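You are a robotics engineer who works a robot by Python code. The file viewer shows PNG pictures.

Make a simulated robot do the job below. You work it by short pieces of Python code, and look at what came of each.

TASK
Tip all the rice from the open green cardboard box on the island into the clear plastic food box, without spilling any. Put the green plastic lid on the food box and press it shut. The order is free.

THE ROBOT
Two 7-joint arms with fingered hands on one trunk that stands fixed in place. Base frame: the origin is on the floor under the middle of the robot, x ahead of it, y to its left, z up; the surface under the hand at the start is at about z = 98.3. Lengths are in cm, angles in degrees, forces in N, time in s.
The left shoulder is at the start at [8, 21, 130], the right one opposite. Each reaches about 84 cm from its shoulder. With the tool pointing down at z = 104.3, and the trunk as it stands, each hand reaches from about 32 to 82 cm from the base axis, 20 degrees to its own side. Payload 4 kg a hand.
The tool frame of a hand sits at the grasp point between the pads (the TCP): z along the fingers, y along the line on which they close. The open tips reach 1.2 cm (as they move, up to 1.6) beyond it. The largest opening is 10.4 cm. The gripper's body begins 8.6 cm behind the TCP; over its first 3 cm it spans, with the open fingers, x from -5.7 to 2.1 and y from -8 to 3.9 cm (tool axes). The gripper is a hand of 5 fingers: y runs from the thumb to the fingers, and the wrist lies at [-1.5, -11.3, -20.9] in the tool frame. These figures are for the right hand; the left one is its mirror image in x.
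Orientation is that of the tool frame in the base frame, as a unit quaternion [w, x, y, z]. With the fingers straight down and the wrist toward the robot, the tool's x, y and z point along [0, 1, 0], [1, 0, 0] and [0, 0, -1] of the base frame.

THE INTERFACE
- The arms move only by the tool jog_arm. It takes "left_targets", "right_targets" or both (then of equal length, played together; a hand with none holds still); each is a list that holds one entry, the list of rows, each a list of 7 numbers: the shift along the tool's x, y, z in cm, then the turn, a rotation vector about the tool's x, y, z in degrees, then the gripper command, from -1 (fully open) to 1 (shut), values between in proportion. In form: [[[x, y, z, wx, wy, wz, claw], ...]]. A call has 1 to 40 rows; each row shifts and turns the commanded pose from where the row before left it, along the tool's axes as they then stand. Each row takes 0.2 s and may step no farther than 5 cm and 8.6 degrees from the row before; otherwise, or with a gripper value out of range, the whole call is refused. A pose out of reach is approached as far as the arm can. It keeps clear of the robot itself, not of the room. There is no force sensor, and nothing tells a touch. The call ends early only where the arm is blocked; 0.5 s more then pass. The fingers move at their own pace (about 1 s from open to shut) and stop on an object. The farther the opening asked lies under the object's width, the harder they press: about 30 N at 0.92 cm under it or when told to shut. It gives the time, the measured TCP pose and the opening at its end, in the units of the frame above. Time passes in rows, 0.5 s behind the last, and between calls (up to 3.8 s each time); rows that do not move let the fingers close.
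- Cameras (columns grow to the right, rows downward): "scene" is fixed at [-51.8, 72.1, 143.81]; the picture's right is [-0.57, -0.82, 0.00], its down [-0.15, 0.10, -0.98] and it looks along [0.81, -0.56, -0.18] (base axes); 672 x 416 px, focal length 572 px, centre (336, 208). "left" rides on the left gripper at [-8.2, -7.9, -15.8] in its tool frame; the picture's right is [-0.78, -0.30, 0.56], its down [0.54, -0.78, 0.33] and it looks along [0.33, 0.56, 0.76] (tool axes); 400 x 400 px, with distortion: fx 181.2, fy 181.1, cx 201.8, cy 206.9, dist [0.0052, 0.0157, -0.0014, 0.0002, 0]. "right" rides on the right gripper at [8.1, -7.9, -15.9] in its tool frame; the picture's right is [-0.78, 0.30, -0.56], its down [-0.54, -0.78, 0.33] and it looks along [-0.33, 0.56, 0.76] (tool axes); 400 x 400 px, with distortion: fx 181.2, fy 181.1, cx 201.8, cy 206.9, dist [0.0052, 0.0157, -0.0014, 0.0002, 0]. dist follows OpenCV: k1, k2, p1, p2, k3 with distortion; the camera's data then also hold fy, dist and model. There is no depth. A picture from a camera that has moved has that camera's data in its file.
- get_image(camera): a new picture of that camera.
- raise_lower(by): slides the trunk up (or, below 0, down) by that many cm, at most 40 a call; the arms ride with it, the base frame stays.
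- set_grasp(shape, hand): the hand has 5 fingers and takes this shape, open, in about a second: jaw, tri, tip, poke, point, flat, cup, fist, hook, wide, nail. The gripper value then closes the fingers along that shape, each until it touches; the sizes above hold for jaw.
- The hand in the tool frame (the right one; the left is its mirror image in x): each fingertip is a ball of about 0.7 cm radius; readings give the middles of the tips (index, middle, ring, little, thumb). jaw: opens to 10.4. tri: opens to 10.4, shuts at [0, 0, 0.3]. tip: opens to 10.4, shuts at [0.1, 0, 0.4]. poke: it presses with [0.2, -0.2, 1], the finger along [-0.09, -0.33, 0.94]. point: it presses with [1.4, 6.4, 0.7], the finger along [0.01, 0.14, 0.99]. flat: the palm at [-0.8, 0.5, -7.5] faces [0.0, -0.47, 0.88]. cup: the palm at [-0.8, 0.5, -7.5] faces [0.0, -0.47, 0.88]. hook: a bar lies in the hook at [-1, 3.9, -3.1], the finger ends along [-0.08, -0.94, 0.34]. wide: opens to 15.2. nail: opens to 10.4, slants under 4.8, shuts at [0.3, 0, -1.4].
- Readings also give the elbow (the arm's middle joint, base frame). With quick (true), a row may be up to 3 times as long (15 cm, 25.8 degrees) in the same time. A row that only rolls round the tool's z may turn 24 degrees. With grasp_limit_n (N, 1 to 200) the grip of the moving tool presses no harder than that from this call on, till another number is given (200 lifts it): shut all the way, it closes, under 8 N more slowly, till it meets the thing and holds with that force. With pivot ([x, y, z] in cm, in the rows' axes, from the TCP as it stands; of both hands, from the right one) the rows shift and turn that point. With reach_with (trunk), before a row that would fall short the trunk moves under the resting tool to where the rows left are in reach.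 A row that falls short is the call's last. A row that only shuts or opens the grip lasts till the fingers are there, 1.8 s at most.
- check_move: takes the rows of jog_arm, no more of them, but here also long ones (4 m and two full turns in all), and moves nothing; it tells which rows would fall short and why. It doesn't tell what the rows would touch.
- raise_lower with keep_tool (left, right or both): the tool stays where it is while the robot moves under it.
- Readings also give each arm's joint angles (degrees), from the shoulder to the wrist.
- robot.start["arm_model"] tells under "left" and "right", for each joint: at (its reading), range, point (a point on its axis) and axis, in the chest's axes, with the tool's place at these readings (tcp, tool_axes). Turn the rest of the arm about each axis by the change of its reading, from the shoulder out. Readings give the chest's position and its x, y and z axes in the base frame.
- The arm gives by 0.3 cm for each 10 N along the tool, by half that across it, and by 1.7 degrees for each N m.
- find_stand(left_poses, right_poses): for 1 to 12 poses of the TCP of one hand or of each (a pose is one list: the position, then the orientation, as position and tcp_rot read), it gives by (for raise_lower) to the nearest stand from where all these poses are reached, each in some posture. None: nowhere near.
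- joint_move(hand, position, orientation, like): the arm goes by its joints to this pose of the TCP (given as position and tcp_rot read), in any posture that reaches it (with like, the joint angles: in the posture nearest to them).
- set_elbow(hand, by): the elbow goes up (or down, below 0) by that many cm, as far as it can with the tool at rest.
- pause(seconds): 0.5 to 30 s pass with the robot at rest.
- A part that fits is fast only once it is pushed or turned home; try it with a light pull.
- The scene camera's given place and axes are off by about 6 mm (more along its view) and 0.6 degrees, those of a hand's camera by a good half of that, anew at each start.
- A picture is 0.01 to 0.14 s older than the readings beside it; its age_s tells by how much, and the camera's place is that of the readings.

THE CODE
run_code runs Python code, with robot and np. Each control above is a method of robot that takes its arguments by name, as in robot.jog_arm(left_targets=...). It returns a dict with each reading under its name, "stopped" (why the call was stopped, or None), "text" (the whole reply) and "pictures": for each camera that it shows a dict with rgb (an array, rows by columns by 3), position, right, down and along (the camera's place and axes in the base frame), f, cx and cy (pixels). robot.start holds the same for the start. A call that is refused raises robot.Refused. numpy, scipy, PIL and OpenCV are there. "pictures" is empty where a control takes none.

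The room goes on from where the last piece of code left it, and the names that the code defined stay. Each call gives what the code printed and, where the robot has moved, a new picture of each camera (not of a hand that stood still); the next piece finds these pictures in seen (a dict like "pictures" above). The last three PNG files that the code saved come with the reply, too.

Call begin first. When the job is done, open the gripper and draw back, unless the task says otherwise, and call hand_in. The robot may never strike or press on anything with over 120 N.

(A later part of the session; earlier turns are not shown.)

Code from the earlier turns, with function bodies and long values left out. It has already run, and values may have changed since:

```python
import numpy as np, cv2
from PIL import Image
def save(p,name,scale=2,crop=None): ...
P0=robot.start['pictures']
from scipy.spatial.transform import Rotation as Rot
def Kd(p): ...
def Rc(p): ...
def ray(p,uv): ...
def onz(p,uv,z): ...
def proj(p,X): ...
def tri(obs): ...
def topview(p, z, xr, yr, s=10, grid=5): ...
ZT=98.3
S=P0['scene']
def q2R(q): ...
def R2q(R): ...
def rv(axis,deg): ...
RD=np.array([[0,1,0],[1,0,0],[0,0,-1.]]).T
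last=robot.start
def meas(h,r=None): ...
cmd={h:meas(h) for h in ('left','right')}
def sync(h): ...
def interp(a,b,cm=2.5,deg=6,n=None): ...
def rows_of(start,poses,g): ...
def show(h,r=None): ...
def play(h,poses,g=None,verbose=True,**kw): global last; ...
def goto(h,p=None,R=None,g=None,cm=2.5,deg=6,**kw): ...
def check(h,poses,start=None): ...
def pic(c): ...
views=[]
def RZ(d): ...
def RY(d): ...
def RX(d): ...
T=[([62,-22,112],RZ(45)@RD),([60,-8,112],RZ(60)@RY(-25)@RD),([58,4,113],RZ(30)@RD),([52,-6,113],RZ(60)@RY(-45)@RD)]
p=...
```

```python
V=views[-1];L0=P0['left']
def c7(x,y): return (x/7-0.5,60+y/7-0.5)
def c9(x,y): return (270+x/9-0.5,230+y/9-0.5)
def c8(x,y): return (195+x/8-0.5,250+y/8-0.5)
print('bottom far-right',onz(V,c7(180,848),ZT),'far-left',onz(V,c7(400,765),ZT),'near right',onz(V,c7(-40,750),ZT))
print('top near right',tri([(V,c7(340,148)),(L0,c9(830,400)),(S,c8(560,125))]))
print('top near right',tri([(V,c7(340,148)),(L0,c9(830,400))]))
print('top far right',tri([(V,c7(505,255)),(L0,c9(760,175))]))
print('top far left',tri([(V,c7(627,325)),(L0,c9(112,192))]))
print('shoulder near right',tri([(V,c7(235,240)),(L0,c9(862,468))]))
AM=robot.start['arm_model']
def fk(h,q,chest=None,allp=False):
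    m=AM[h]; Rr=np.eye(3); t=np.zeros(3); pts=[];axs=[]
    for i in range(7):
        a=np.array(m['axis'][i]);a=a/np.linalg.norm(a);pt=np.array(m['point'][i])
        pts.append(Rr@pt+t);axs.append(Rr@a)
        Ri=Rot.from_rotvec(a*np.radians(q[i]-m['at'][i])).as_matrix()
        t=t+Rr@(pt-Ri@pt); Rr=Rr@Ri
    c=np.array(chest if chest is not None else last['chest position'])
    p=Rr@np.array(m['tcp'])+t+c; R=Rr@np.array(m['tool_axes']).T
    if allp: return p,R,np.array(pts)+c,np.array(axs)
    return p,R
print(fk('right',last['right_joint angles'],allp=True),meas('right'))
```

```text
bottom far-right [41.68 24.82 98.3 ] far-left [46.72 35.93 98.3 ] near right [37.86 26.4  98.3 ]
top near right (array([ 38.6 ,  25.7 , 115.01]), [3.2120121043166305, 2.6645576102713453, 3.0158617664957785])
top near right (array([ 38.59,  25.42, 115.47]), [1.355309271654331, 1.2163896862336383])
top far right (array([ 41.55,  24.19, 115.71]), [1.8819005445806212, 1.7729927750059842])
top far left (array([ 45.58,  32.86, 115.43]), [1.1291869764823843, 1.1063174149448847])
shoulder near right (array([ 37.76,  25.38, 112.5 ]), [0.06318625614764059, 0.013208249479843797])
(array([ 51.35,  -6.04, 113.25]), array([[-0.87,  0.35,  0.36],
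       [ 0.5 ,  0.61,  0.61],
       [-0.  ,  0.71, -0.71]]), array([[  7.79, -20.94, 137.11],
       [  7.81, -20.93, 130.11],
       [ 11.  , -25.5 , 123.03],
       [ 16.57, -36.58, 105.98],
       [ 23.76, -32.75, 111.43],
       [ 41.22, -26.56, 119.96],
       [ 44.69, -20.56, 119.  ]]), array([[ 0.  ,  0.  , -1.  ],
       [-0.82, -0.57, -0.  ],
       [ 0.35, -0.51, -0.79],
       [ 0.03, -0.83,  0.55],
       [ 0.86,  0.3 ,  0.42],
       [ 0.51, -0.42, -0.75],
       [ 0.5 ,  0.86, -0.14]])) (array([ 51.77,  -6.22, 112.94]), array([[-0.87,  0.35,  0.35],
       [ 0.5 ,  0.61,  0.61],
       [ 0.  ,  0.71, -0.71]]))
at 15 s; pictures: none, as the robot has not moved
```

```python
from scipy.optimize import least_squares
def ik(h,p,R,q0,chest,w=0.02):
    lim=np.array(AM[h]['range']); q0=np.clip(np.array(q0,float),lim[:,0]+0.5,lim[:,1]-0.5)
    def f(q):
        pp,RR=fk(h,q,chest)
        return np.r_[pp-p,np.degrees(Rot.from_matrix(RR@R.T).as_rotvec())*0.3,(q-q0)*w*0.1]
    s=least_squares(f,q0,bounds=(lim[:,0],lim[:,1]),max_nfev=40)
    return s.x,np.linalg.norm(s.fun[:6])
def Rside(th,tilt):
    # left hand; th: yaw of the box's long axis u from +y toward +x ; tilt: fingers pitch down
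    u=np.array([np.sin(np.radians(th)),np.cos(np.radians(th)),0]); y=np.array([u[1],-u[0],0]); z=-u
    R=np.array([np.cross(y,z),y,z]).T
    return rv(y,tilt)@R
print(Rside(24,0),Rside(0,90))
for cz in (130,138,146):
    ch=[0.3,0.2,cz]; print('chest',cz)
    q=[60,60,-60,90,60,-60,0]
    for pp,th,ti in [((46,39,106),24,0),((42,30,106),24,0),((50,30,112),15,30),((53,26,110),15,70),((53,23,112),15,100),((53,20,115),15,130),((53,16,116),15,160)]:
        q,e=ik('left',np.array(pp,float),Rside(th,ti),q,ch); pts=fk('left',q,ch,True)[2]
        print(ti,q.round(0),round(e,2),'elbow',pts[3].round(0),'wrist',pts[5].round(0))
```

```text
[[ 0.    0.91 -0.41]
 [ 0.   -0.41 -0.91]
 [-1.    0.    0.  ]] [[ 0.  1.  0.]
 [ 1.  0. -0.]
 [-0.  0. -1.]]
chest 130
0 [  55.   65.  -93.   10.  164. -115.  -28.] 1.03 elbow [ 22.  45. 118.] wrist [ 43.  62. 105.]
0 [ 74.  61. -99.  51. 160. -94. -24.] 0.0 elbow [ 13.  47. 116.] wrist [ 40.  54. 104.]
30 [ 74.  80. -94.  67. 150. -69. -18.] 0.0 elbow [ 14.  50. 125.] wrist [ 44.  51. 121.]
70 [  67.  102. -104.   90.  124.  -38.   -1.] 0.0 elbow [ 18.  49. 137.] wrist [ 44.  37. 129.]
100 [  54.  117. -106.  104.   79.  -44.   43.] 0.0 elbow [ 22.  44. 144.] wrist [ 41.  24. 133.]
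130 [  29.  124. -114.  107.   63.  -71.   58.] 0.0 elbow [ 28.  35. 147.] wrist [ 39.  11. 132.]
160 [   1.  115. -129.   99.   54.  -98.   57.] 0.0 elbow [ 34.  23. 144.] wrist [ 37.   0. 125.]
chest 138
0 [  51.   58.  -27.    2.   95. -114.  -36.] 3.13 elbow [ 23.  41. 121.] wrist [ 40.  61. 108.]
0 [  54.   40.  -27.   30.   97. -115.  -24.] 0.0 elbow [ 18.  36. 114.] wrist [ 40.  54. 104.]
30 [ 54.  42. -27.  60.  85. -97. -13.] 0.0 elbow [ 18.  37. 115.] wrist [ 44.  51. 121.]
70 [ 51.  39. -39.  87.  55. -86.  -8.] 0.0 elbow [ 18.  36. 114.] wrist [ 44.  37. 129.]
100 [ 44.  41. -53. 103.  25. -89.   3.] 0.0 elbow [ 20.  35. 115.] wrist [ 41.  24. 133.]
130 [  31.   48.  -68.  106.   -2. -100.   10.] 0.0 elbow [ 26.  34. 118.] wrist [ 39.  11. 132.]
160 [  16.   53.  -85.   94.  -22. -111.   12.] 0.0 elbow [ 31.  29. 120.] wrist [ 37.   0. 125.]
chest 146
0 [  53.   53.  -29.    2.   93. -105.  -43.] 5.9 elbow [ 21.  40. 127.] wrist [ 38.  59. 111.]
0 [  47.   47.  -28.    2.   95. -111.  -46.] 1.28 elbow [ 21.  37. 124.] wrist [ 39.  53. 106.]
30 [ 53.  40. -29.  48.  84. -93. -26.] 0.0 elbow [ 18.  36. 122.] wrist [ 44.  51. 121.]
70 [ 50.  31. -39.  80.  51. -77. -18.] 0.0 elbow [ 16.  33. 120.] wrist [ 44.  37. 129.]
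100 [ 43.  27. -50.  98.  15. -77.  -6.] 0.0 elbow [ 16.  31. 119.] wrist [ 41.  24. 133.]
130 [ 31.  29. -64. 100. -19. -86.   5.] 0.0 elbow [ 19.  30. 119.] wrist [ 39.  11. 132.]
160 [ 14.  34. -76.  85. -41. -98.  11.] 0.0 elbow [ 23.  27. 121.] wrist [ 37.   0. 125.]
at 15 s; pictures: none, as the robot has not moved
```

```python
for v in views: v['h']='right'
lviews=[P0['left']]
T=[([50,38,126],RD),([48,36,126],Rside(10,70)),([52,36,126],Rside(20,50))]
for i,(pp,R) in enumerate(T):
    r=robot.check_move(left_targets=[rows_of(cmd['left'],[(np.array(pp,float),R)],-1)])
    print(r['text'][:200])
    if 'every row' in r['text']:
        goto('left',pp,R)
        p=pic('left');lviews.append(p)
Image.fromarray(np.vstack([np.hstack([v['rgb'] for v in lviews[-4:-2]]),np.hstack([v['rgb'] for v in lviews[-2:]])])).resize((1400,1400),Image.BICUBIC).save('a.png')
```

```text
every row is in reach
left fingertips at the last pose, as now bent (base frame): [[55.6, 37.2, 125.8], [55.7, 38.9, 125.7], [55.8, 40.6, 126.1], [55.5, 42.0, 128.0], [43.9, 37.8, 125.9]]
left t 17.3 p [ 50.06  37.8  126.17] err [ 0.06 -0.2   0.17] 0.3deg open 10.37 q [65.6, 85.6, -46.0, 90.7, 71.6, -98.5, 15.1] elbow [19.12, 48.67, 126.44] stopped None
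every row is in reach
left fingertips at the last pose, as now bent (base frame): [[53.4, 34.1, 126.0], [53.8, 35.6, 125.3], [54.2, 37.3, 125.1], [54.3, 39.4, 126.4], [42.0, 36.7, 125.9]]
left t 18.5 p [ 47.91  35.77 126.18] err [-0.09 -0.23  0.18] 0.2deg open 10.37 q [65.9, 78.4, -37.5, 83.7, 86.7, -101.6, 8.9] elbow [18.67, 47.99, 122.41] stopped None
every row is in reach
left fingertips at the last pose, as now bent (base frame): [[57.1, 33.2, 126.2], [57.6, 34.3, 125.1], [58.2, 35.7, 124.3], [58.7, 38.0, 124.8], [46.2, 37.7, 125.9]]
left t 19.7 p [ 52.03  35.73 126.12] err [ 0.03 -0.27  0.12] 0.4deg open 10.37 q [56.5, 79.9, -35.3, 56.1, 97.9, -104.6, -2.8] elbow [23.2, 46.02, 123.07] stopped None
at 20 s; pictures: scene, left, a.png
```

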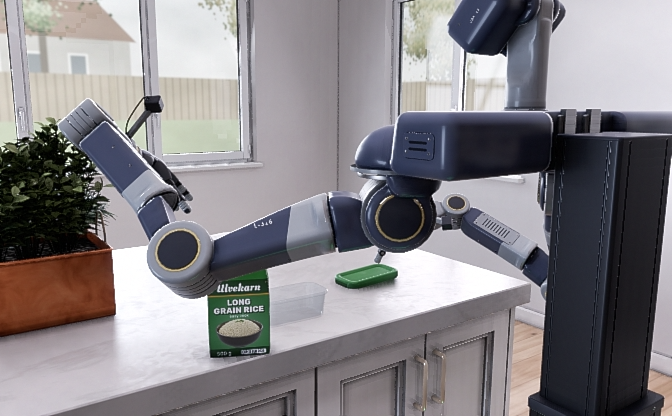

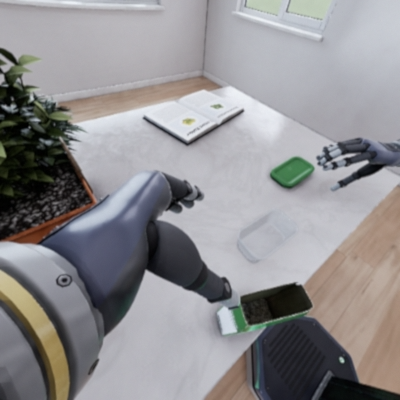

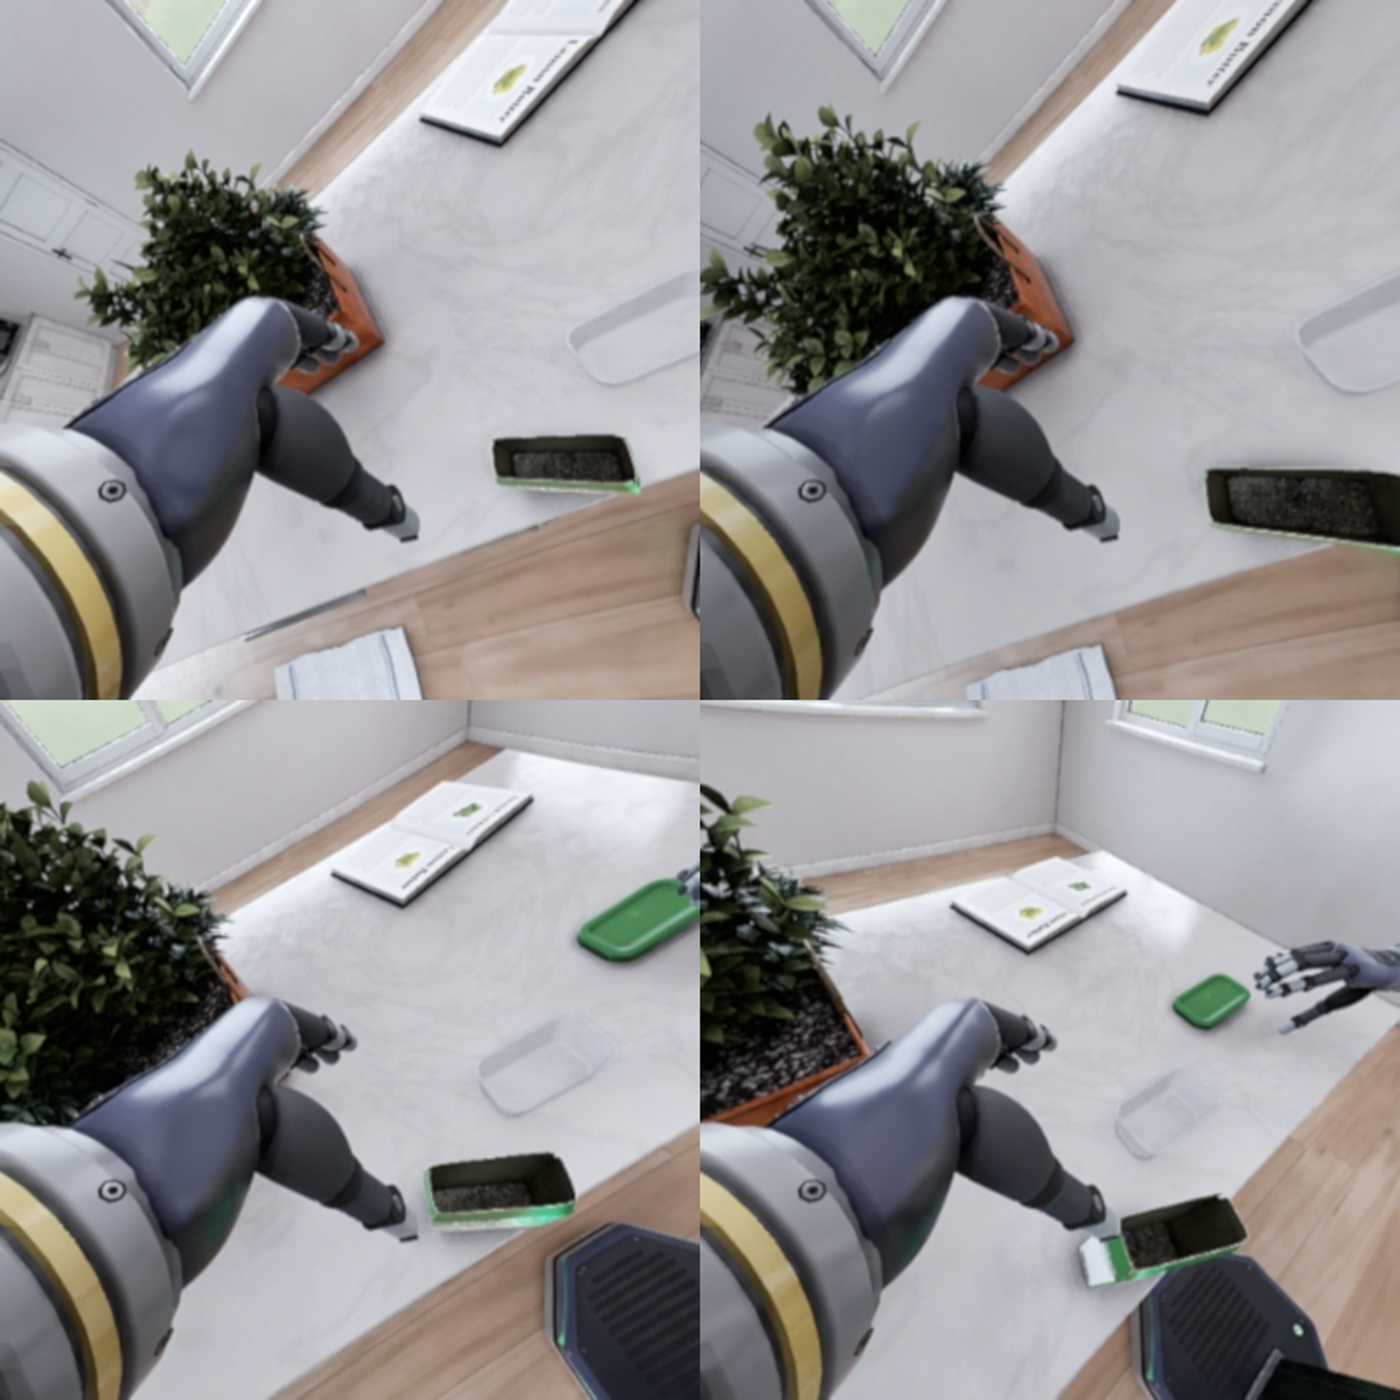

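```python
views=[P0['right']]+views if views[0] is not P0['right'] else views
for v in views: v['h']='right'
for v in lviews: v['h']='left'
allv=views+lviews
def corr(p,par):
    # par: rotvec(deg) & shift (cm) in camera axes
    R=Rc(p); U,_,Vt=np.linalg.svd(R); R=U@Vt
    R2=Rot.from_rotvec(np.radians(par[:3])).as_matrix()@R
    q=dict(p); q['right'],q['down'],q['along']=R2; q['position']=np.array(p['position'])+R.T@par[3:6]; return q
XR=(36,112);YR=(-42,62);SS=4
def prep(p):
    im=topview(p,ZT,XR,YR,SS,0).astype(np.float32)
    g=im.mean(2); sat=im.max(2)-im.min(2)
    hm=np.full((400,400,3),255,np.uint8)
    poly=np.array([[195,180],[250,162],[280,172],[400,230],[400,400],[315,400],[295,330],[255,275],[175,315],[160,300],[200,225]])
    if p['h']=='left': poly=np.c_[403-poly[:,0],poly[:,1]]
    cv2.fillPoly(hm,[poly.astype(np.int32)],(0,0,0))
    q=dict(p);q['rgb']=hm
    m=(topview(q,ZT,XR,YR,SS,0)[...,0]>250)&(g>150)&(sat<22)&(g<245)
    xs=np.arange(XR[1],XR[0],-1/SS); ys=np.arange(YR[1],YR[0],-1/SS); X,Y=np.meshgrid(xs,ys,indexing='ij')
    m&=(X>39)
    P=np.stack([X,Y,np.full(X.shape,ZT)],-1); d=P-np.array(p['position']); dist=np.linalg.norm(d,axis=-1)
    m&=(dist/181/(-d[...,2]/dist)<0.62)
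    # food box shadow region
    hb=np.zeros((400,400,3),np.uint8); pts=proj(p,[[x,y,z] for x in (46,58) for y in (4,23) for z in (98,105)])
    if pts.min()>-5e3:
        cv2.fillConvexPoly(hb,cv2.convexHull(pts.astype(np.int32)),(255,255,255)); q['rgb']=hb; m&=topview(q,ZT,XR,YR,SS,0)[...,0]<10
    m=cv2.erode(m.astype(np.uint8),np.ones((7,7)))>0
    mf=m.astype(np.float32)
    hp=(cv2.GaussianBlur(g*mf,(0,0),1.0)/(cv2.GaussianBlur(mf,(0,0),1.0)+1e-6)-cv2.GaussianBlur(g*mf,(0,0),4)/(cv2.GaussianBlur(mf,(0,0),4)+1e-6))*mf
    return hp,m
def matches(vs,pars):
    cs=[corr(v,pars[v['h']]) for v in vs]; pr=[prep(c) for c in cs]; out=[]
    H=16;Sr=7
    for i in range(len(vs)):
        for j in range(i+1,len(vs)):
            a,ma=pr[i];b,mb=pr[j]
            for r in range(H+Sr,a.shape[0]-H-Sr,14):
                for c in range(H+Sr,a.shape[1]-H-Sr,14):
                    if ma[r-H:r+H+1,c-H:c+H+1].mean()<0.97 or mb[r-H:r+H+1,c-H:c+H+1].mean()<0.97: continue
                    res=cv2.matchTemplate(b[r-H-Sr:r+H+Sr+1,c-H-Sr:c+H+Sr+1],a[r-H:r+H+1,c-H:c+H+1],cv2.TM_CCOEFF_NORMED)
                    _,mx,_,(u,w)=cv2.minMaxLoc(res)
                    if mx<0.62 or u in(0,2*Sr) or w in (0,2*Sr): continue
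                    du=0.5*(res[w,u-1]-res[w,u+1])/(res[w,u-1]-2*mx+res[w,u+1]); dw=0.5*(res[w-1,u]-res[w+1,u])/(res[w-1,u]-2*mx+res[w+1,u])
                    A=[XR[1]-r/SS,YR[1]-c/SS,ZT];B=[XR[1]-(r+w+dw-Sr)/SS,YR[1]-(c+u+du-Sr)/SS,ZT]
                    out.append((i,j,*proj(cs[i],A)[0],*proj(cs[j],B)[0]))
    return np.array(out)
def onz_many(p,uv,z):
    K,d=Kd(p); n=cv2.undistortPoints(np.array(uv,float).reshape(-1,1,2),K,d)[:,0]
    v=np.c_[n,np.ones(len(n))]@Rc(p); o=np.array(p['position'])
    return o+v*((z-o[2])/v[:,2])[:,None]
def calib(vs,M):
    def f(x):
        pars={'right':x[:6],'left':x[6:12]}; z=x[12]
        A=np.zeros((len(M),3));B=A.copy()
        for k,v in enumerate(vs):
            c=corr(v,pars[v['h']])
            s=M[:,0]==k
            if s.any(): A[s]=onz_many(c,M[s,2:4],z)
            s=M[:,1]==k
            if s.any(): B[s]=onz_many(c,M[s,4:6],z)
        return np.r_[(A-B)[:,:2].ravel()/0.3,x[:3]/0.35,x[3:6]/0.3,x[6:9]/0.35,x[9:12]/0.3,(z-98.3)/0.3]
    s=least_squares(f,np.r_[np.zeros(12),98.3],loss='soft_l1')
    print('n',len(M),'before',np.median(np.abs(f(np.r_[np.zeros(12),98.3])[:-13]))*0.3,'after',np.median(np.abs(s.fun[:-13]))*0.3,s.x)
    return {'right':s.x[:6],'left':s.x[6:12]},s.x[12]
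pars={'right':np.zeros(6),'left':np.zeros(6)}
for it in range(2):
    M=matches(allv,pars); pars,zt=calib(allv,M)
import collections;print(collections.Counter((int(a),int(b)) for a,b in M[:,:2]))
```

```text
n 919 before 0.22320561925386784 after 0.10136592913628117 [ 0.38  0.1  -0.02  0.62 -0.1  -0.07  0.64  0.34 -0.3  -0.54 -0.48 -0.48
 98.6 ]
n 1001 before 0.23197931866746568 after 0.09970679302512053 [ 0.34  0.1  -0.04  0.66 -0.06 -0.08  0.71  0.33 -0.3  -0.57 -0.59 -0.5
 98.65]
Counter({(7, 8): 79, (0, 1): 68, (1, 7): 57, (1, 8): 57, (0, 7): 52, (0, 8): 52, (5, 8): 47, (5, 7): 46, (0, 3): 42, (7, 9): 39, (0, 9): 38, (0, 2): 37, (1, 9): 35, (1, 5): 34, (8, 9): 34, (0, 5): 27, (1, 3): 23, (3, 9): 23, (3, 7): 22, (0, 4): 17, (3, 8): 17, (3, 4): 16, (5, 9): 15, (2, 3): 12, (4, 9): 10, (1, 4): 9, (4, 7): 9, (0, 10): 8, (1, 10): 8, (3, 10): 8, (9, 10): 8, (4, 8): 7, (7, 10): 7, (1, 2): 5, (2, 4): 5, (3, 5): 4, (4, 10): 4, (0, 6): 3, (4, 5): 3, (8, 10): 3, (2, 7): 2, (2, 8): 2, (3, 6): 2, (4, 6): 2, (5, 6): 1, (5, 10): 1, (6, 9): 1})
at 20 s; pictures: none, as the robot has not moved
```

```python
def overlay(p,ptsets,scale=6,crop=(0,0,400,400),closed=None):
    im=np.array(Image.fromarray(p['rgb']).crop(crop).resize((int((crop[2]-crop[0])*scale),int((crop[3]-crop[1])*scale)),Image.BICUBIC))
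    for uv,col,mode in ptsets:
        q=((np.array(uv)+0.5-np.array(crop[:2]))*scale)
        if mode=='pt':
            for a in q: cv2.drawMarker(im,(int(a[0]),int(a[1])),col,cv2.MARKER_CROSS,9,1)
        elif mode=='dots':
            for a in q: cv2.circle(im,(int(a[0]),int(a[1])),1,col,-1)
        else: cv2.polylines(im,[q.astype(np.int32)],mode=='loop',col,1,cv2.LINE_AA)
    return im
ims=[]
for h,v,crop in (('right',views[-1],(150,160,260,320)),('left',lviews[-1],(150,160,260,320))):
    p,R=meas(h); F=np.array(last[h+'_fingertips'])@R.T+p
    print(h,R.T@(v['position']-p))
    ims.append(overlay(v,[(proj(v,F),(255,0,0),'pt'),(proj(corr(v,pars[h]),F),(0,255,0),'pt')],7,crop))
Image.fromarray(np.hstack(ims)).save('a.png')
```

```text
right [  8.12  -7.74 -15.81]
left [ -8.26  -7.94 -15.66]
at 20 s; pictures: a.png
```

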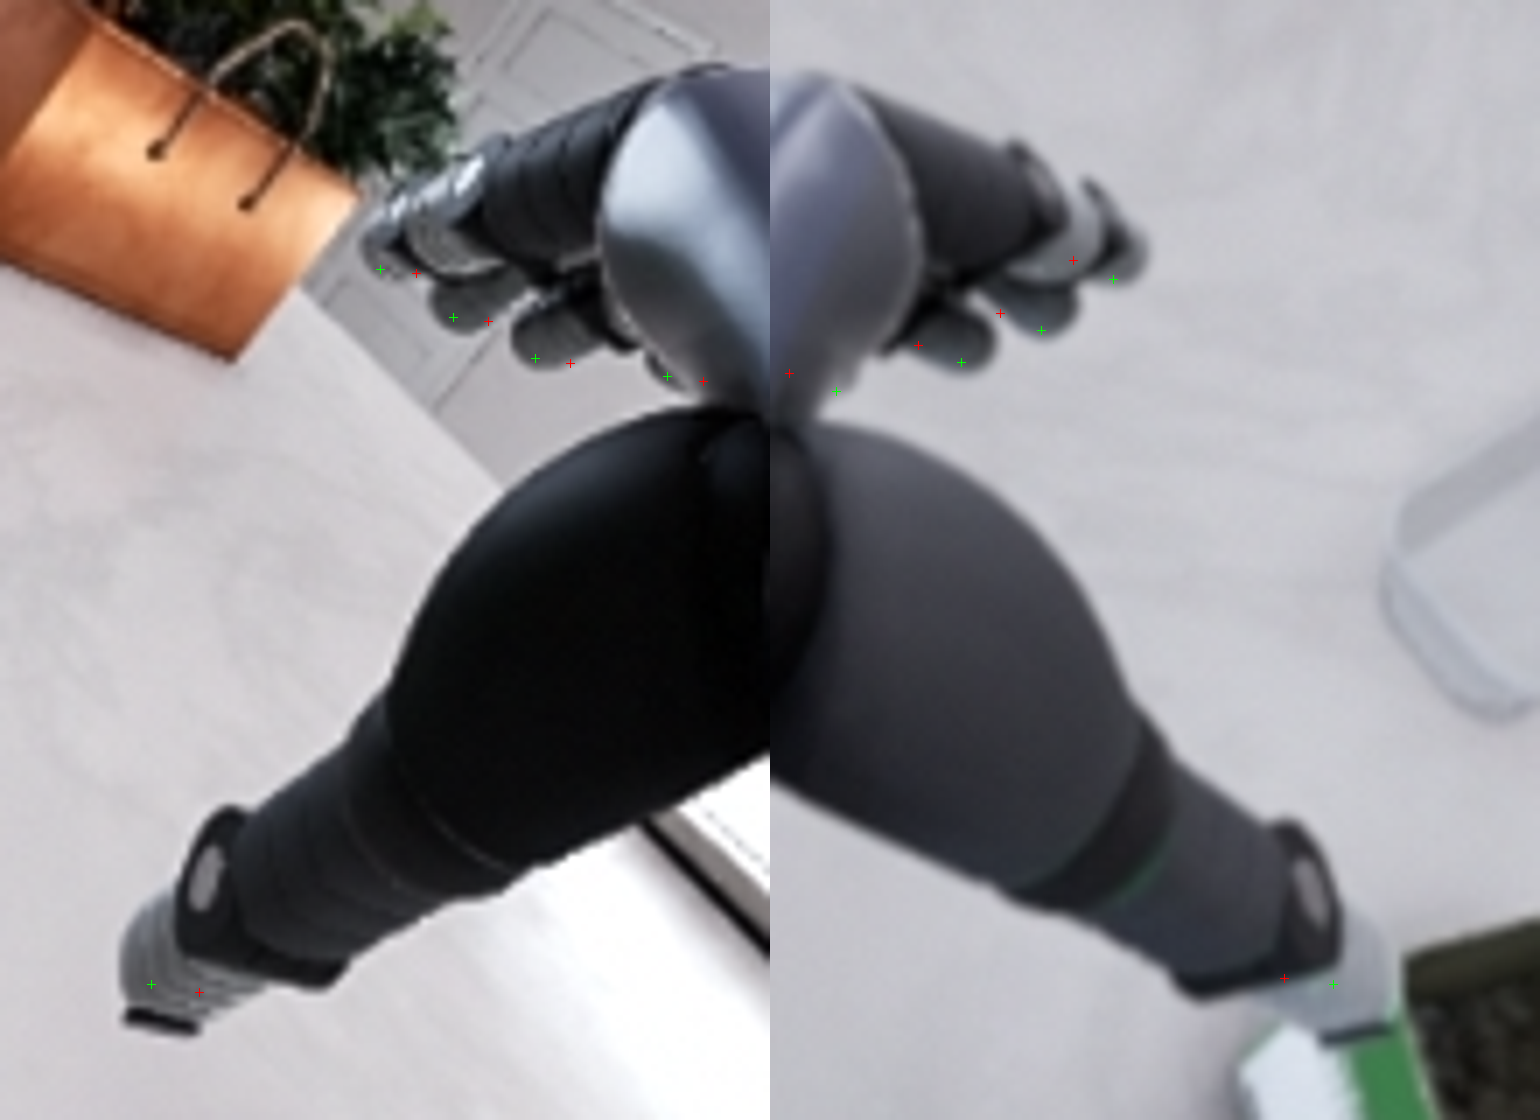

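```python
def C(v): return corr(v,pars[v['h']])
V=C(views[-1]);L0=C(lviews[0])
print('bottom far-right',onz(V,c7(180,848),98.4),'far-left',onz(V,c7(400,765),98.4))
print('top near right',tri([(V,c7(340,148)),(L0,c9(830,400))]))
print('top far right',tri([(V,c7(505,255)),(L0,c9(760,175))]))
print('top far left',tri([(V,c7(627,325)),(L0,c9(112,192))]))
print('shoulder near right',tri([(V,c7(235,240)),(L0,c9(862,468))]))
def boxpts(W,T,H,Hf,ins):
    # box frame: a along u (long), b along thin (tool y), c up
    sg=[(-1,-1),(-1,1),(1,1),(1,-1)]
    return np.array([[a*W/2,b*T/2,0] for a,b in sg]+[[a*W/2,b*T/2,H] for a,b in sg]+[[a*(W/2-ins),b*(T/2-ins),Hf] for a,b in sg])
BE=[(i+k,(i+1)%4+k) for k in (0,4,8) for i in range(4)]+[(i,i+4) for i in range(8)]
def boxworld(cx,cy,th,z=98.4):
    u=np.array([np.sin(np.radians(th)),np.cos(np.radians(th)),0]); y=np.array([u[1],-u[0],0])
    return np.array([cx,cy,z]),np.array([u,y,[0,0,1]]).T
def wire(v,X,E,col=(255,0,0)):
    return [(proj(v,np.linspace(X[i],X[j],6)),col,'line') for i,j in E]
def autocrop(v,X,m=14):
    uv=proj(v,X); c=(uv.min(0)+uv.max(0))/2; s=int((uv.max(0)-uv.min(0)).max()/2+m)
    return (int(c[0]-s),int(c[1]-s),int(c[0]-s)+2*s,int(c[1]-s)+2*s)
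def mont(ims,nc=2,sz=700):
    ims=[cv2.resize(i,(sz,sz)) for i in ims]
    while len(ims)%nc: ims.append(np.zeros_like(ims[0]))
    return Image.fromarray(np.vstack([np.hstack(ims[i:i+nc]) for i in range(0,len(ims),nc)]))
o,B=boxworld(41.9,30,24); X=boxpts(10.3,4.8,14.2,17.1,0.6)@B.T+o
ims=[];CR=[]
for v in (views[-1],lviews[1],lviews[2],lviews[3]):
    c=C(v);cr=autocrop(c,X);CR.append(cr); ims.append(overlay(c,wire(c,X,BE),700/(cr[2]-cr[0]),cr))
mont(ims).save('a.png');print(CR)
```

```text
bottom far-right [42.03 24.74 98.4 ] far-left [47.12 35.79 98.4 ]
top near right (array([ 38.84,  25.7 , 115.72]), [0.40299817047376496, 0.36827979887122486])
top far right (array([ 41.86,  24.45, 115.94]), [0.46284362729820094, 0.4389794735023601])
top far left (array([ 45.97,  33.29, 115.59]), [0.013828489978395225, 0.013750373984953922])
shoulder near right (array([ 37.98,  25.68, 112.71]), [1.8335700549896847, 1.5637334721872247])
[(-27, 65, 103, 195), (276, 220, 424, 368), (230, 229, 338, 337), (206, 251, 324, 369)]
at 20 s; pictures: a.png
```

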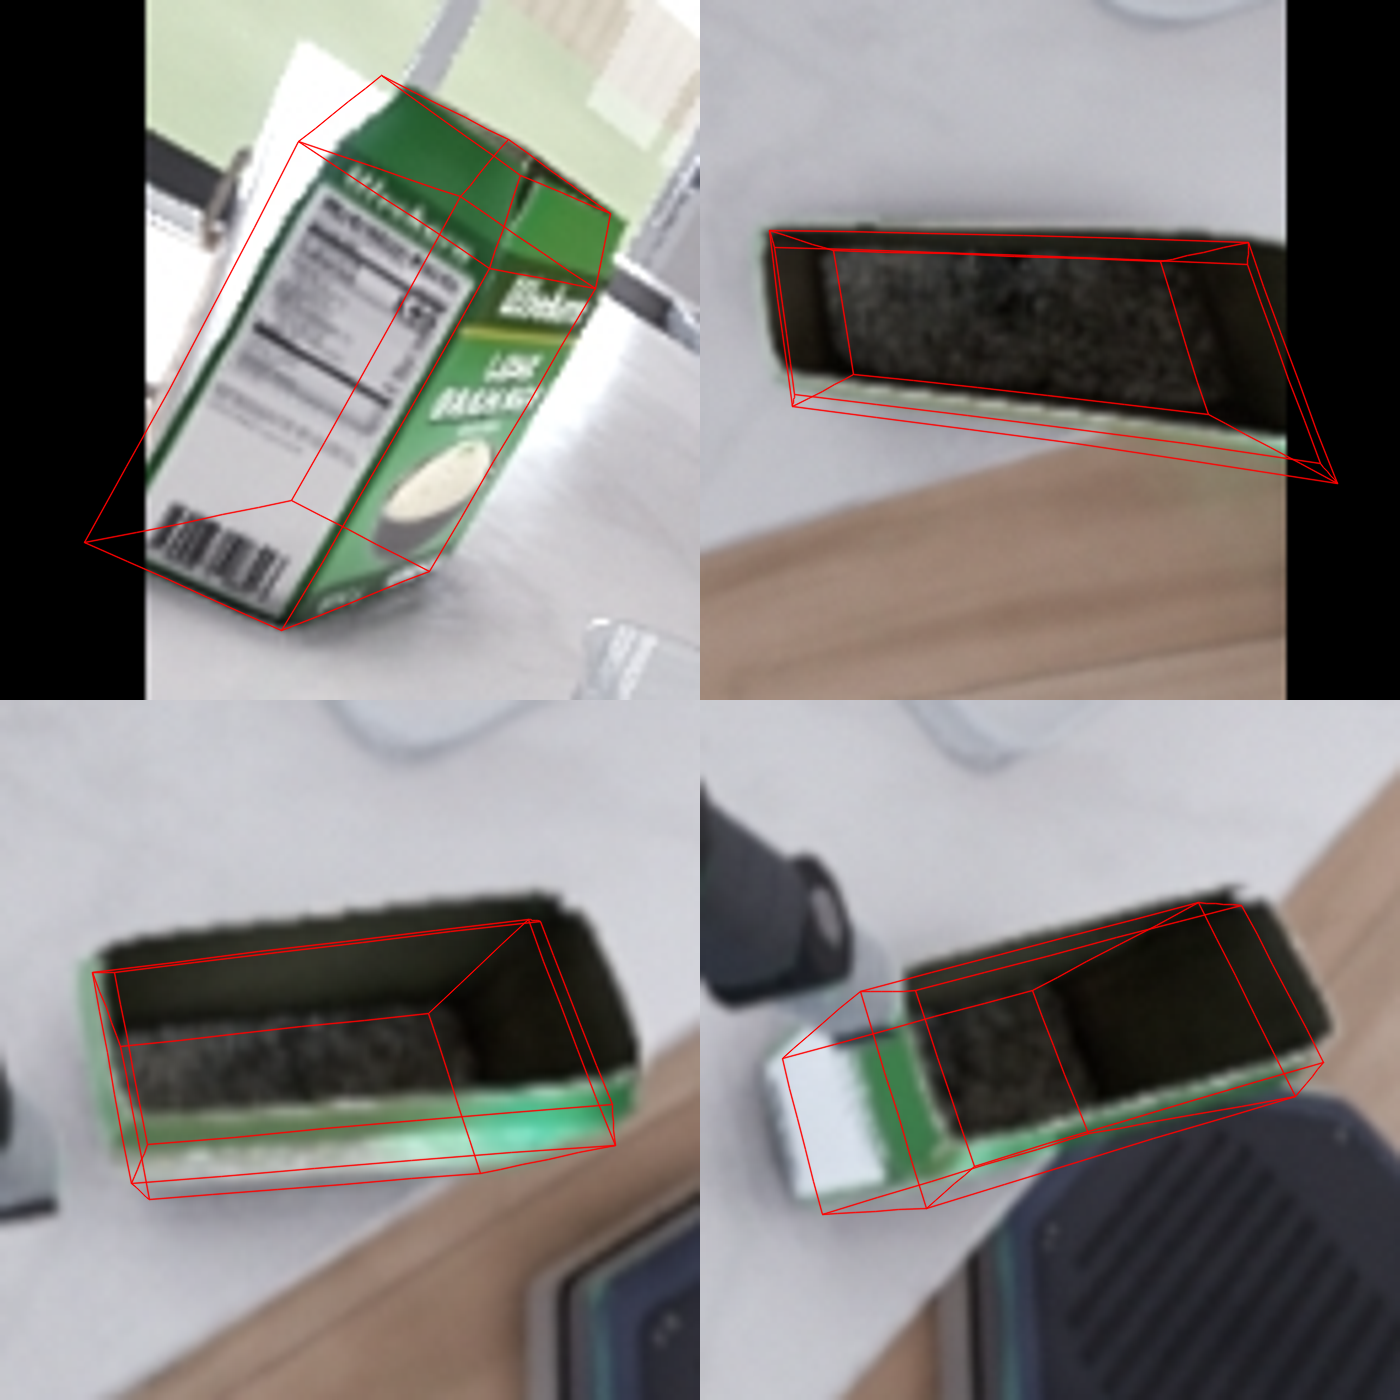

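```python
obs=[]
def addobs(v,cr,d,off=(0,0)):
    s=700/(cr[2]-cr[0])
    for k,(x,y) in d.items(): obs.append((v,k,np.array([cr[0]+(x-off[0])/s-0.5,cr[1]+(y-off[1])/s-0.5])))
addobs(views[-1],CR[0],{1:(283,626),2:(455,557),4:(325,163),5:(500,250),6:(612,283),8:(405,85),9:(533,165),10:(628,218)})
addobs(lviews[1],CR[1],{10:(765,230),11:(778,367)},(700,0))
addobs(lviews[2],CR[2],{10:(100,950),9:(570,897),8:(640,1065),11:(125,1115)},(0,700))
addobs(lviews[3],CR[3],{10:(905,970),9:(1255,892),8:(1333,1040),11:(950,1145),3:(800,1200),2:(765,1050)},(700,700))
for k,uv in {8:c9(830,400),9:c9(760,175),10:c9(112,192),4:c9(862,468)}.items(): obs.append((lviews[0],k,np.array(uv)))
def bm(x):
    o,B=boxworld(*x[:3],z=98.4); return boxpts(*x[3:8])@B.T+o
s=least_squares(lambda x:np.concatenate([proj(C(v),bm(x)[k])[0]-uv for v,k,uv in obs]),[41.9,30,24,10.3,4.8,14.2,17.1,0.6],loss='soft_l1')
print(s.x,np.abs(s.fun).mean());BX=s.x
X=bm(BX);ims=[]
for v,cr in zip((views[-1],lviews[1],lviews[2],lviews[3]),CR):
    c=C(v); ims.append(overlay(c,wire(c,X,BE),700/(cr[2]-cr[0]),cr))
mont(ims).save('a.png')
# food box
ims=[topview(C(v),103.8,(44,60),(3,24),33,1) for v in (views[1],views[5],views[4],lviews[2])]
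Image.fromarray(np.vstack([np.hstack(ims[:2]),np.hstack(ims[2:])])).save('b.png')
```

```text
[42.3  29.68 24.41 11.03  4.5  14.7  17.38  0.56] 0.9307731107653981
at 20 s; pictures: a.png, b.png
```

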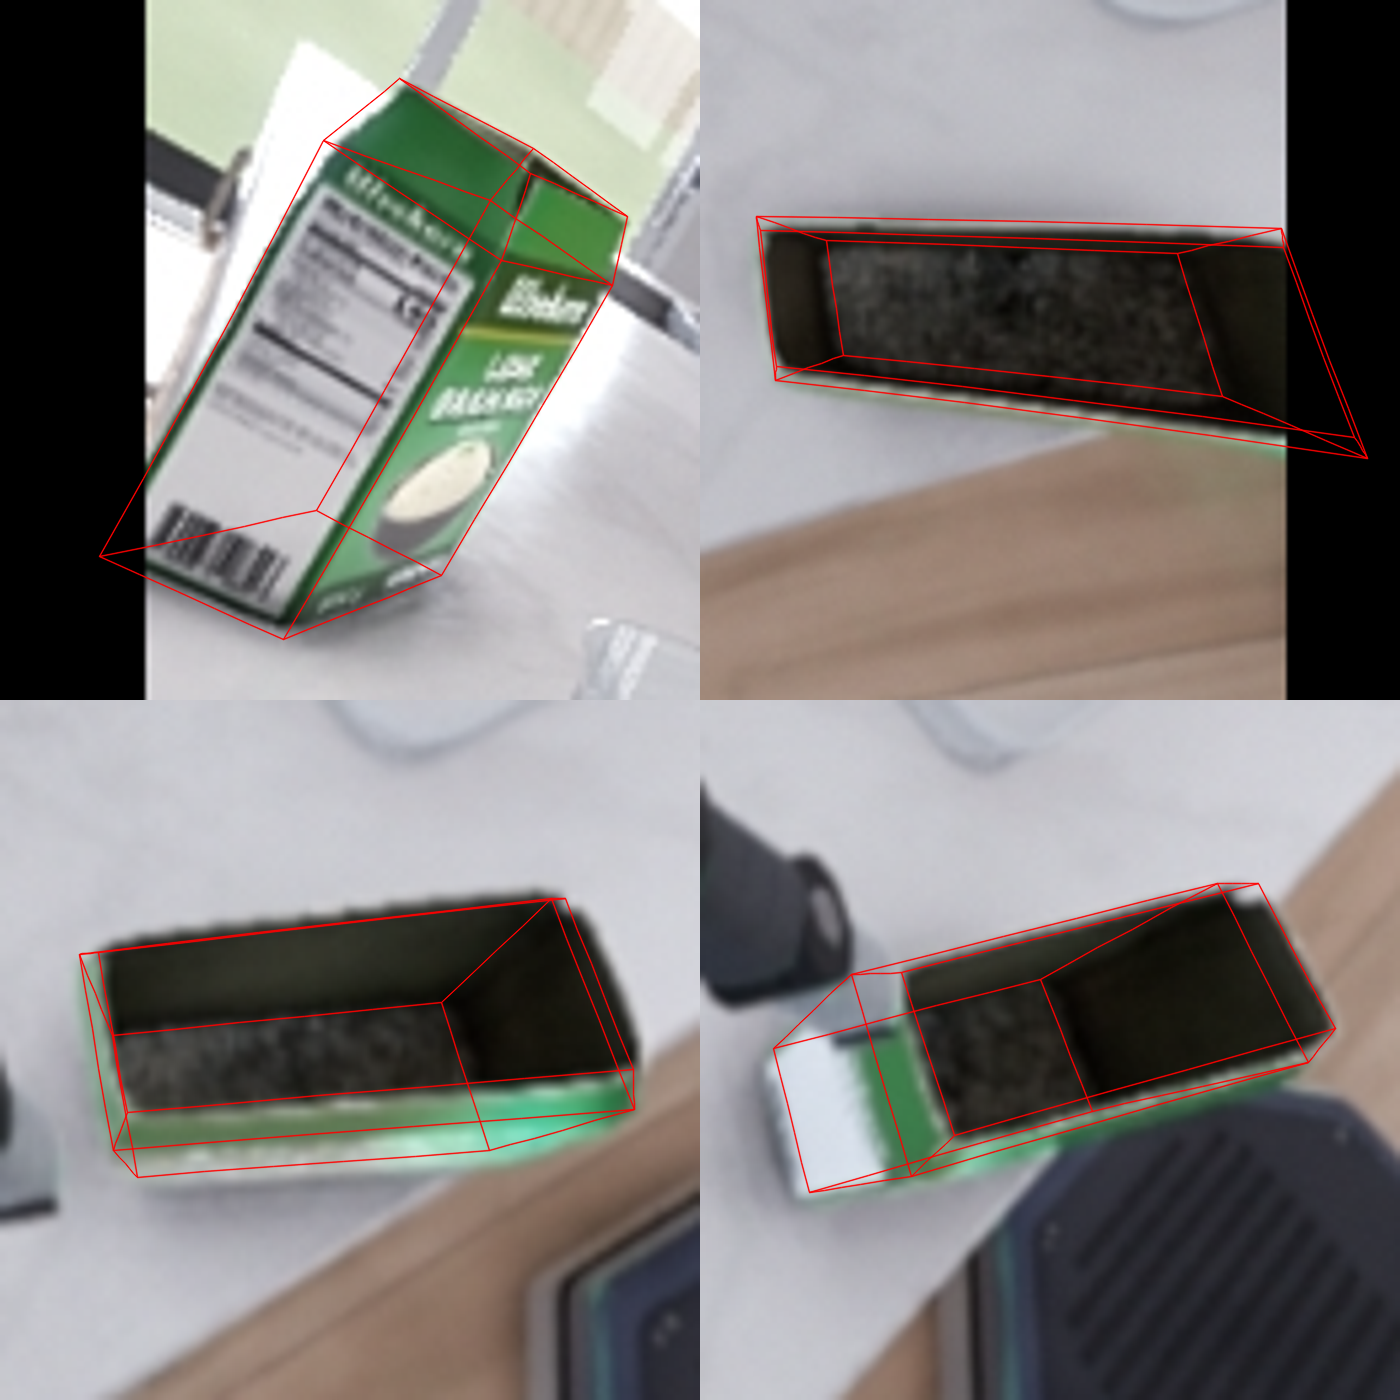

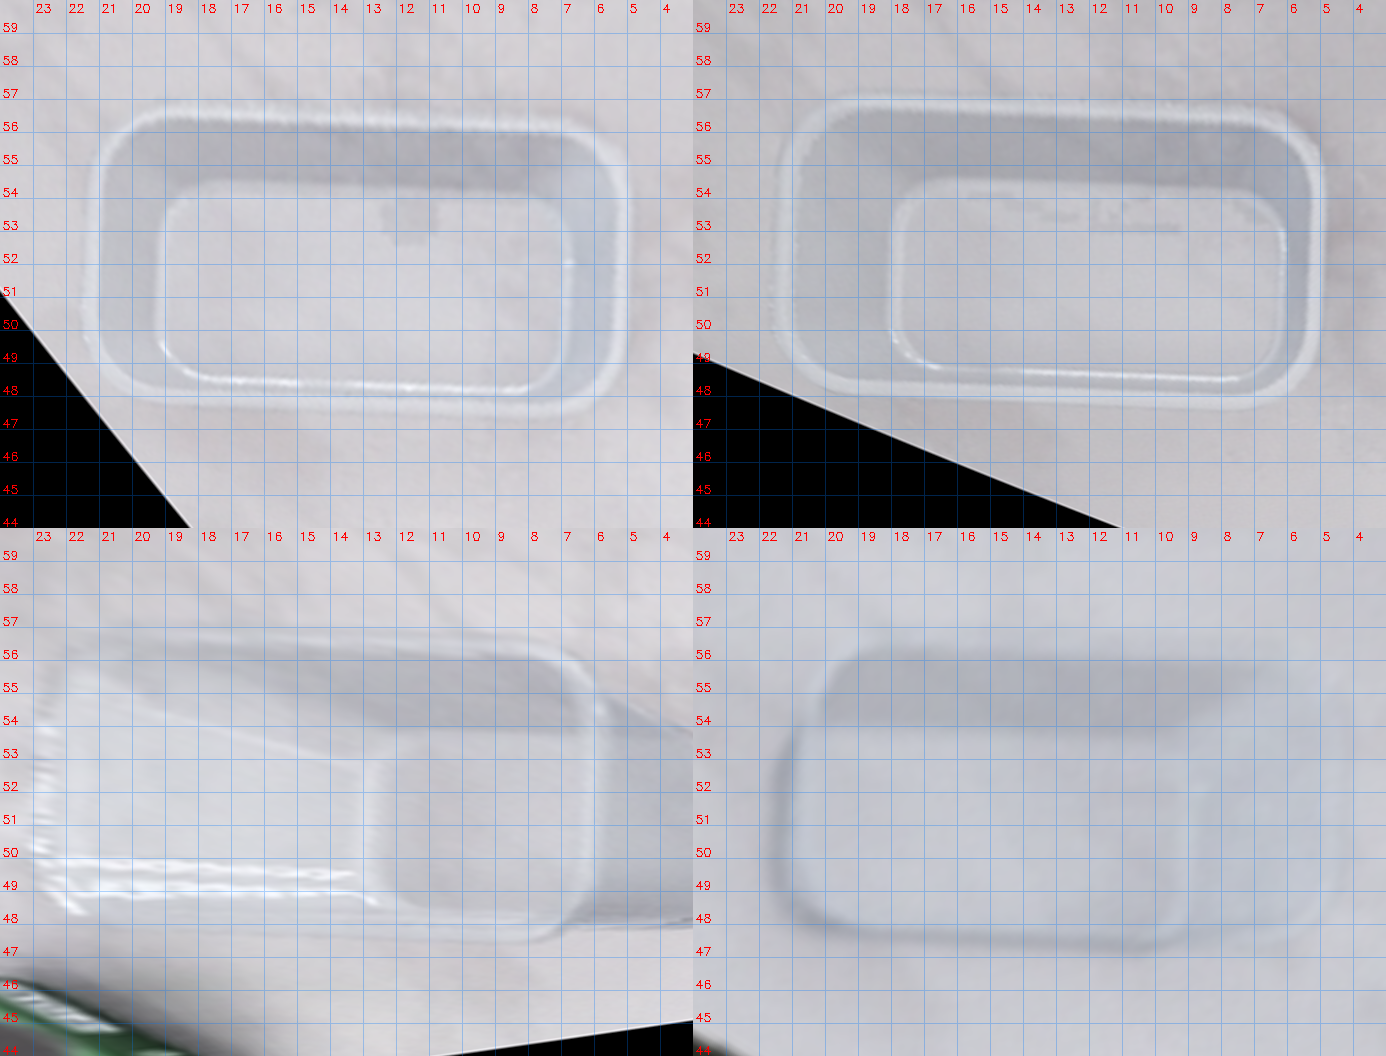

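```python
BW,BT,BH,BHF,BI=11.0,4.4,14.6,17.3,0.56
bo,bB=boxworld(42.25,29.7,24.4)
DEL=20
Rg=Rside(24.4,DEL); pg=bo+bB@np.array([1.2,0,7.2])
# box pose in tool frame
bt_R=Rg.T@bB; bt_p=Rg.T@(bo-pg)
LIP=np.array([-(BW/2-BI),0,BHF])
def pour_pose(phi,th,lip):
    B0=boxworld(0,0,th)[1]; B=rv(B0[:,1],phi)@B0
    R=B@bt_R.T; o=np.array(lip,float)-B@LIP
    return o-R@bt_p,R
def box_at(pose,pts=None):
    p,R=pose; pts=boxpts(BW,BT,BH,BHF,BI) if pts is None else pts
    return (pts@bt_R.T+bt_p)@R.T+p
sched=np.array([[0,18,52.5,25,120],[25,15,52.5,20.5,118],[45,12,52.5,17.5,114],[65,10,52.4,16.5,110],[80,10,52.4,16.5,107.8],[90,10,52.4,16.5,106.6],[105,10,52.4,16.5,105.5],[120,10,52.4,16.5,104.5],[135,10,52.4,16.3,104.2],[150,14,52.5,16.2,104.2],[165,18,52.6,16.5,104.5]])
def pp(phi):
    v=[np.interp(phi,sched[:,0],sched[:,i]) for i in range(1,5)]
    return pour_pose(phi,v[0],v[1:])
def clear(pose):
    X=box_at(pose); P=np.vstack([np.linspace(X[i],X[j],30) for i,j in BE])
    rim=np.array([[x,y,104.7] for x in np.arange(48,56.5,0.5) for y in (20.6,21.2,5.3)]+[[x,y,104.7] for x in (48.1,56.1) for y in np.arange(5,21,0.5)])
    return round(P[:,2].min()-98.4,1),round(np.linalg.norm(P[:,None]-rim[None],axis=2).min(),1)
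for phi in sched[:,0]:
    p,R=pp(phi); print(phi,p,clear((p,R)),'wrist',p+R@[1.5,-11.3,-20.9],'cam',p+R@[-8.2,-7.9,-15.8])
u=bB[:,0]
pre=pg+7*u
path=[(pre+[0,0,14],Rside(24.4,30)),(pre,Rg),(pg,Rg),(pg+[0,0,3],Rg)]+[pp(a) for a in sched[:,0]]
r=check('left',path)
```

```text
0.0 [ 54.4   30.84 109.9 ] (np.float64(4.3), np.float64(2.6)) wrist [ 49.88  53.5  115.64] cam [ 50.61  44.73 123.01]
25.0 [ 55.05  30.   111.44] (np.float64(3.7), np.float64(3.8)) wrist [ 48.23  48.22 125.16] cam [ 48.81  37.23 128.41]
45.0 [ 54.89  28.73 111.2 ] (np.float64(3.0), np.float64(3.0)) wrist [ 45.95  41.05 129.51] cam [ 47.    29.64 128.98]
65.0 [ 54.44  28.07 111.3 ] (np.float64(3.8), np.float64(2.1)) wrist [ 43.89  33.3  131.99] cam [ 45.48  22.75 127.75]
80.0 [ 54.31  27.35 112.09] (np.float64(5.8), np.float64(1.6)) wrist [ 42.81  27.19 132.94] cam [ 44.65  18.06 126.23]
90.0 [ 54.15  26.45 112.74] (np.float64(7.6), np.float64(1.3)) wrist [ 42.03  22.76 132.89] cam [ 44.1   14.91 124.78]
105.0 [ 53.82  24.54 114.04] (np.float64(7.1), np.float64(1.2)) wrist [ 40.82  15.91 132.03] cam [ 43.3   10.37 122.28]
120.0 [ 53.39  22.09 114.87] (np.float64(6.1), np.float64(1.2)) wrist [ 39.64   9.24 129.45] cam [ 42.59   6.35 118.74]
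135.0 [ 52.89  19.06 115.68] (np.float64(5.8), np.float64(1.5)) wrist [ 38.58   2.99 125.88] cam [ 42.02   2.91 114.93]
150.0 [ 52.44  15.94 116.02] (np.float64(5.8), np.float64(1.6)) wrist [ 36.55  -1.04 121.12] cam [ 40.66   1.37 110.69]
165.0 [ 51.58  13.35 115.84] (np.float64(6.1), np.float64(1.8)) wrist [ 34.35  -3.09 115.52] cam [ 39.42   1.5  106.3 ]
every row is in reach
left fingertips at the last pose, as now bent (base frame): [[57.0, 11.7, 115.3], [57.1, 11.6, 117.0], [57.0, 11.0, 118.7], [56.1, 9.2, 120.0], [45.8, 15.1, 115.9]]
at 20 s; pictures: scene
```

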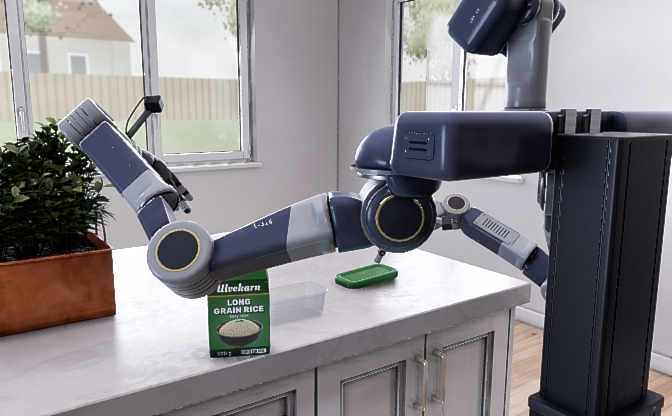

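```python
Rw=RZ(85)@RY(-25)@RD
check('right',[(np.array([63,-14,115.]),Rw)])
goto('right',[63,-14,115],Rw)
p=pic('right');p['h']='right';views.append(p)
goto('left',pre+[0.5,1,14],Rside(24.4,28),cm=2,deg=5)
p=pic('left');p['h']='left';lviews.append(p)
```

```text
every row is in reach
right fingertips at the last pose, as now bent (base frame): [[62.8, -8.6, 117.1], [64.5, -8.6, 117.1], [66.2, -8.9, 117.5], [67.6, -10.0, 119.1], [62.5, -19.2, 112.3]]
right t 21.3 p [ 62.84 -13.97 114.77] err [-0.16  0.03 -0.23] 0.3deg open 10.36 q [27.2, 77.6, -52.5, 36.9, 113.4, -89.3, -77.4] elbow [32.92, -35.92, 122.49] stopped None
left t 22.9 p [ 46.19  38.   119.55] err [ 0.05 -0.17 -0.05] 0.4deg open 10.37 q [64.0, 68.4, -40.8, 50.4, 112.1, -110.8, -6.5] elbow [18.94, 45.85, 117.54] stopped None
at 23 s; pictures: scene, right, left
```

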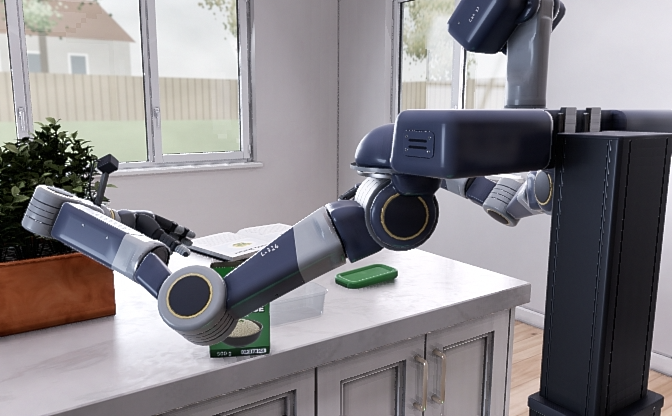

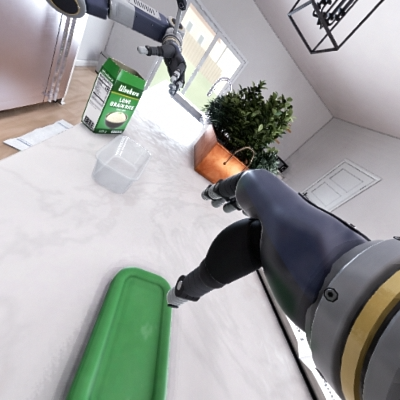

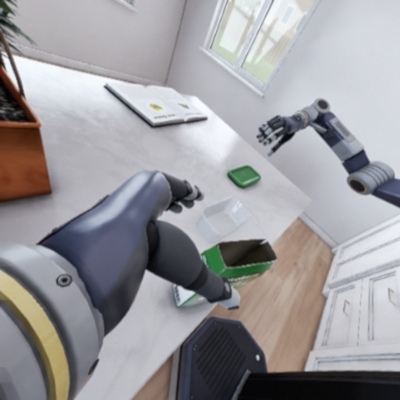

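```python
goto('left',pre,Rg,cm=1.5,deg=3)
p=pic('left');p['h']='left';lviews.append(p)
X=boxpts(BW,BT,BH,BHF,BI)@bB.T+bo
c=C(p);cr=autocrop(c,X); Image.fromarray(overlay(c,wire(c,X,BE),900/(cr[2]-cr[0]),cr)).save('a.png')
```

```text
left t 25.4 p [ 45.76  36.83 105.83] err [ 0.12 -0.34  0.23] 0.4deg open 10.37 q [61.5, 56.7, -44.3, 37.8, 107.0, -109.7, -22.8] elbow [18.46, 42.95, 112.3] stopped None
at 25 s; pictures: scene, left, a.png
```

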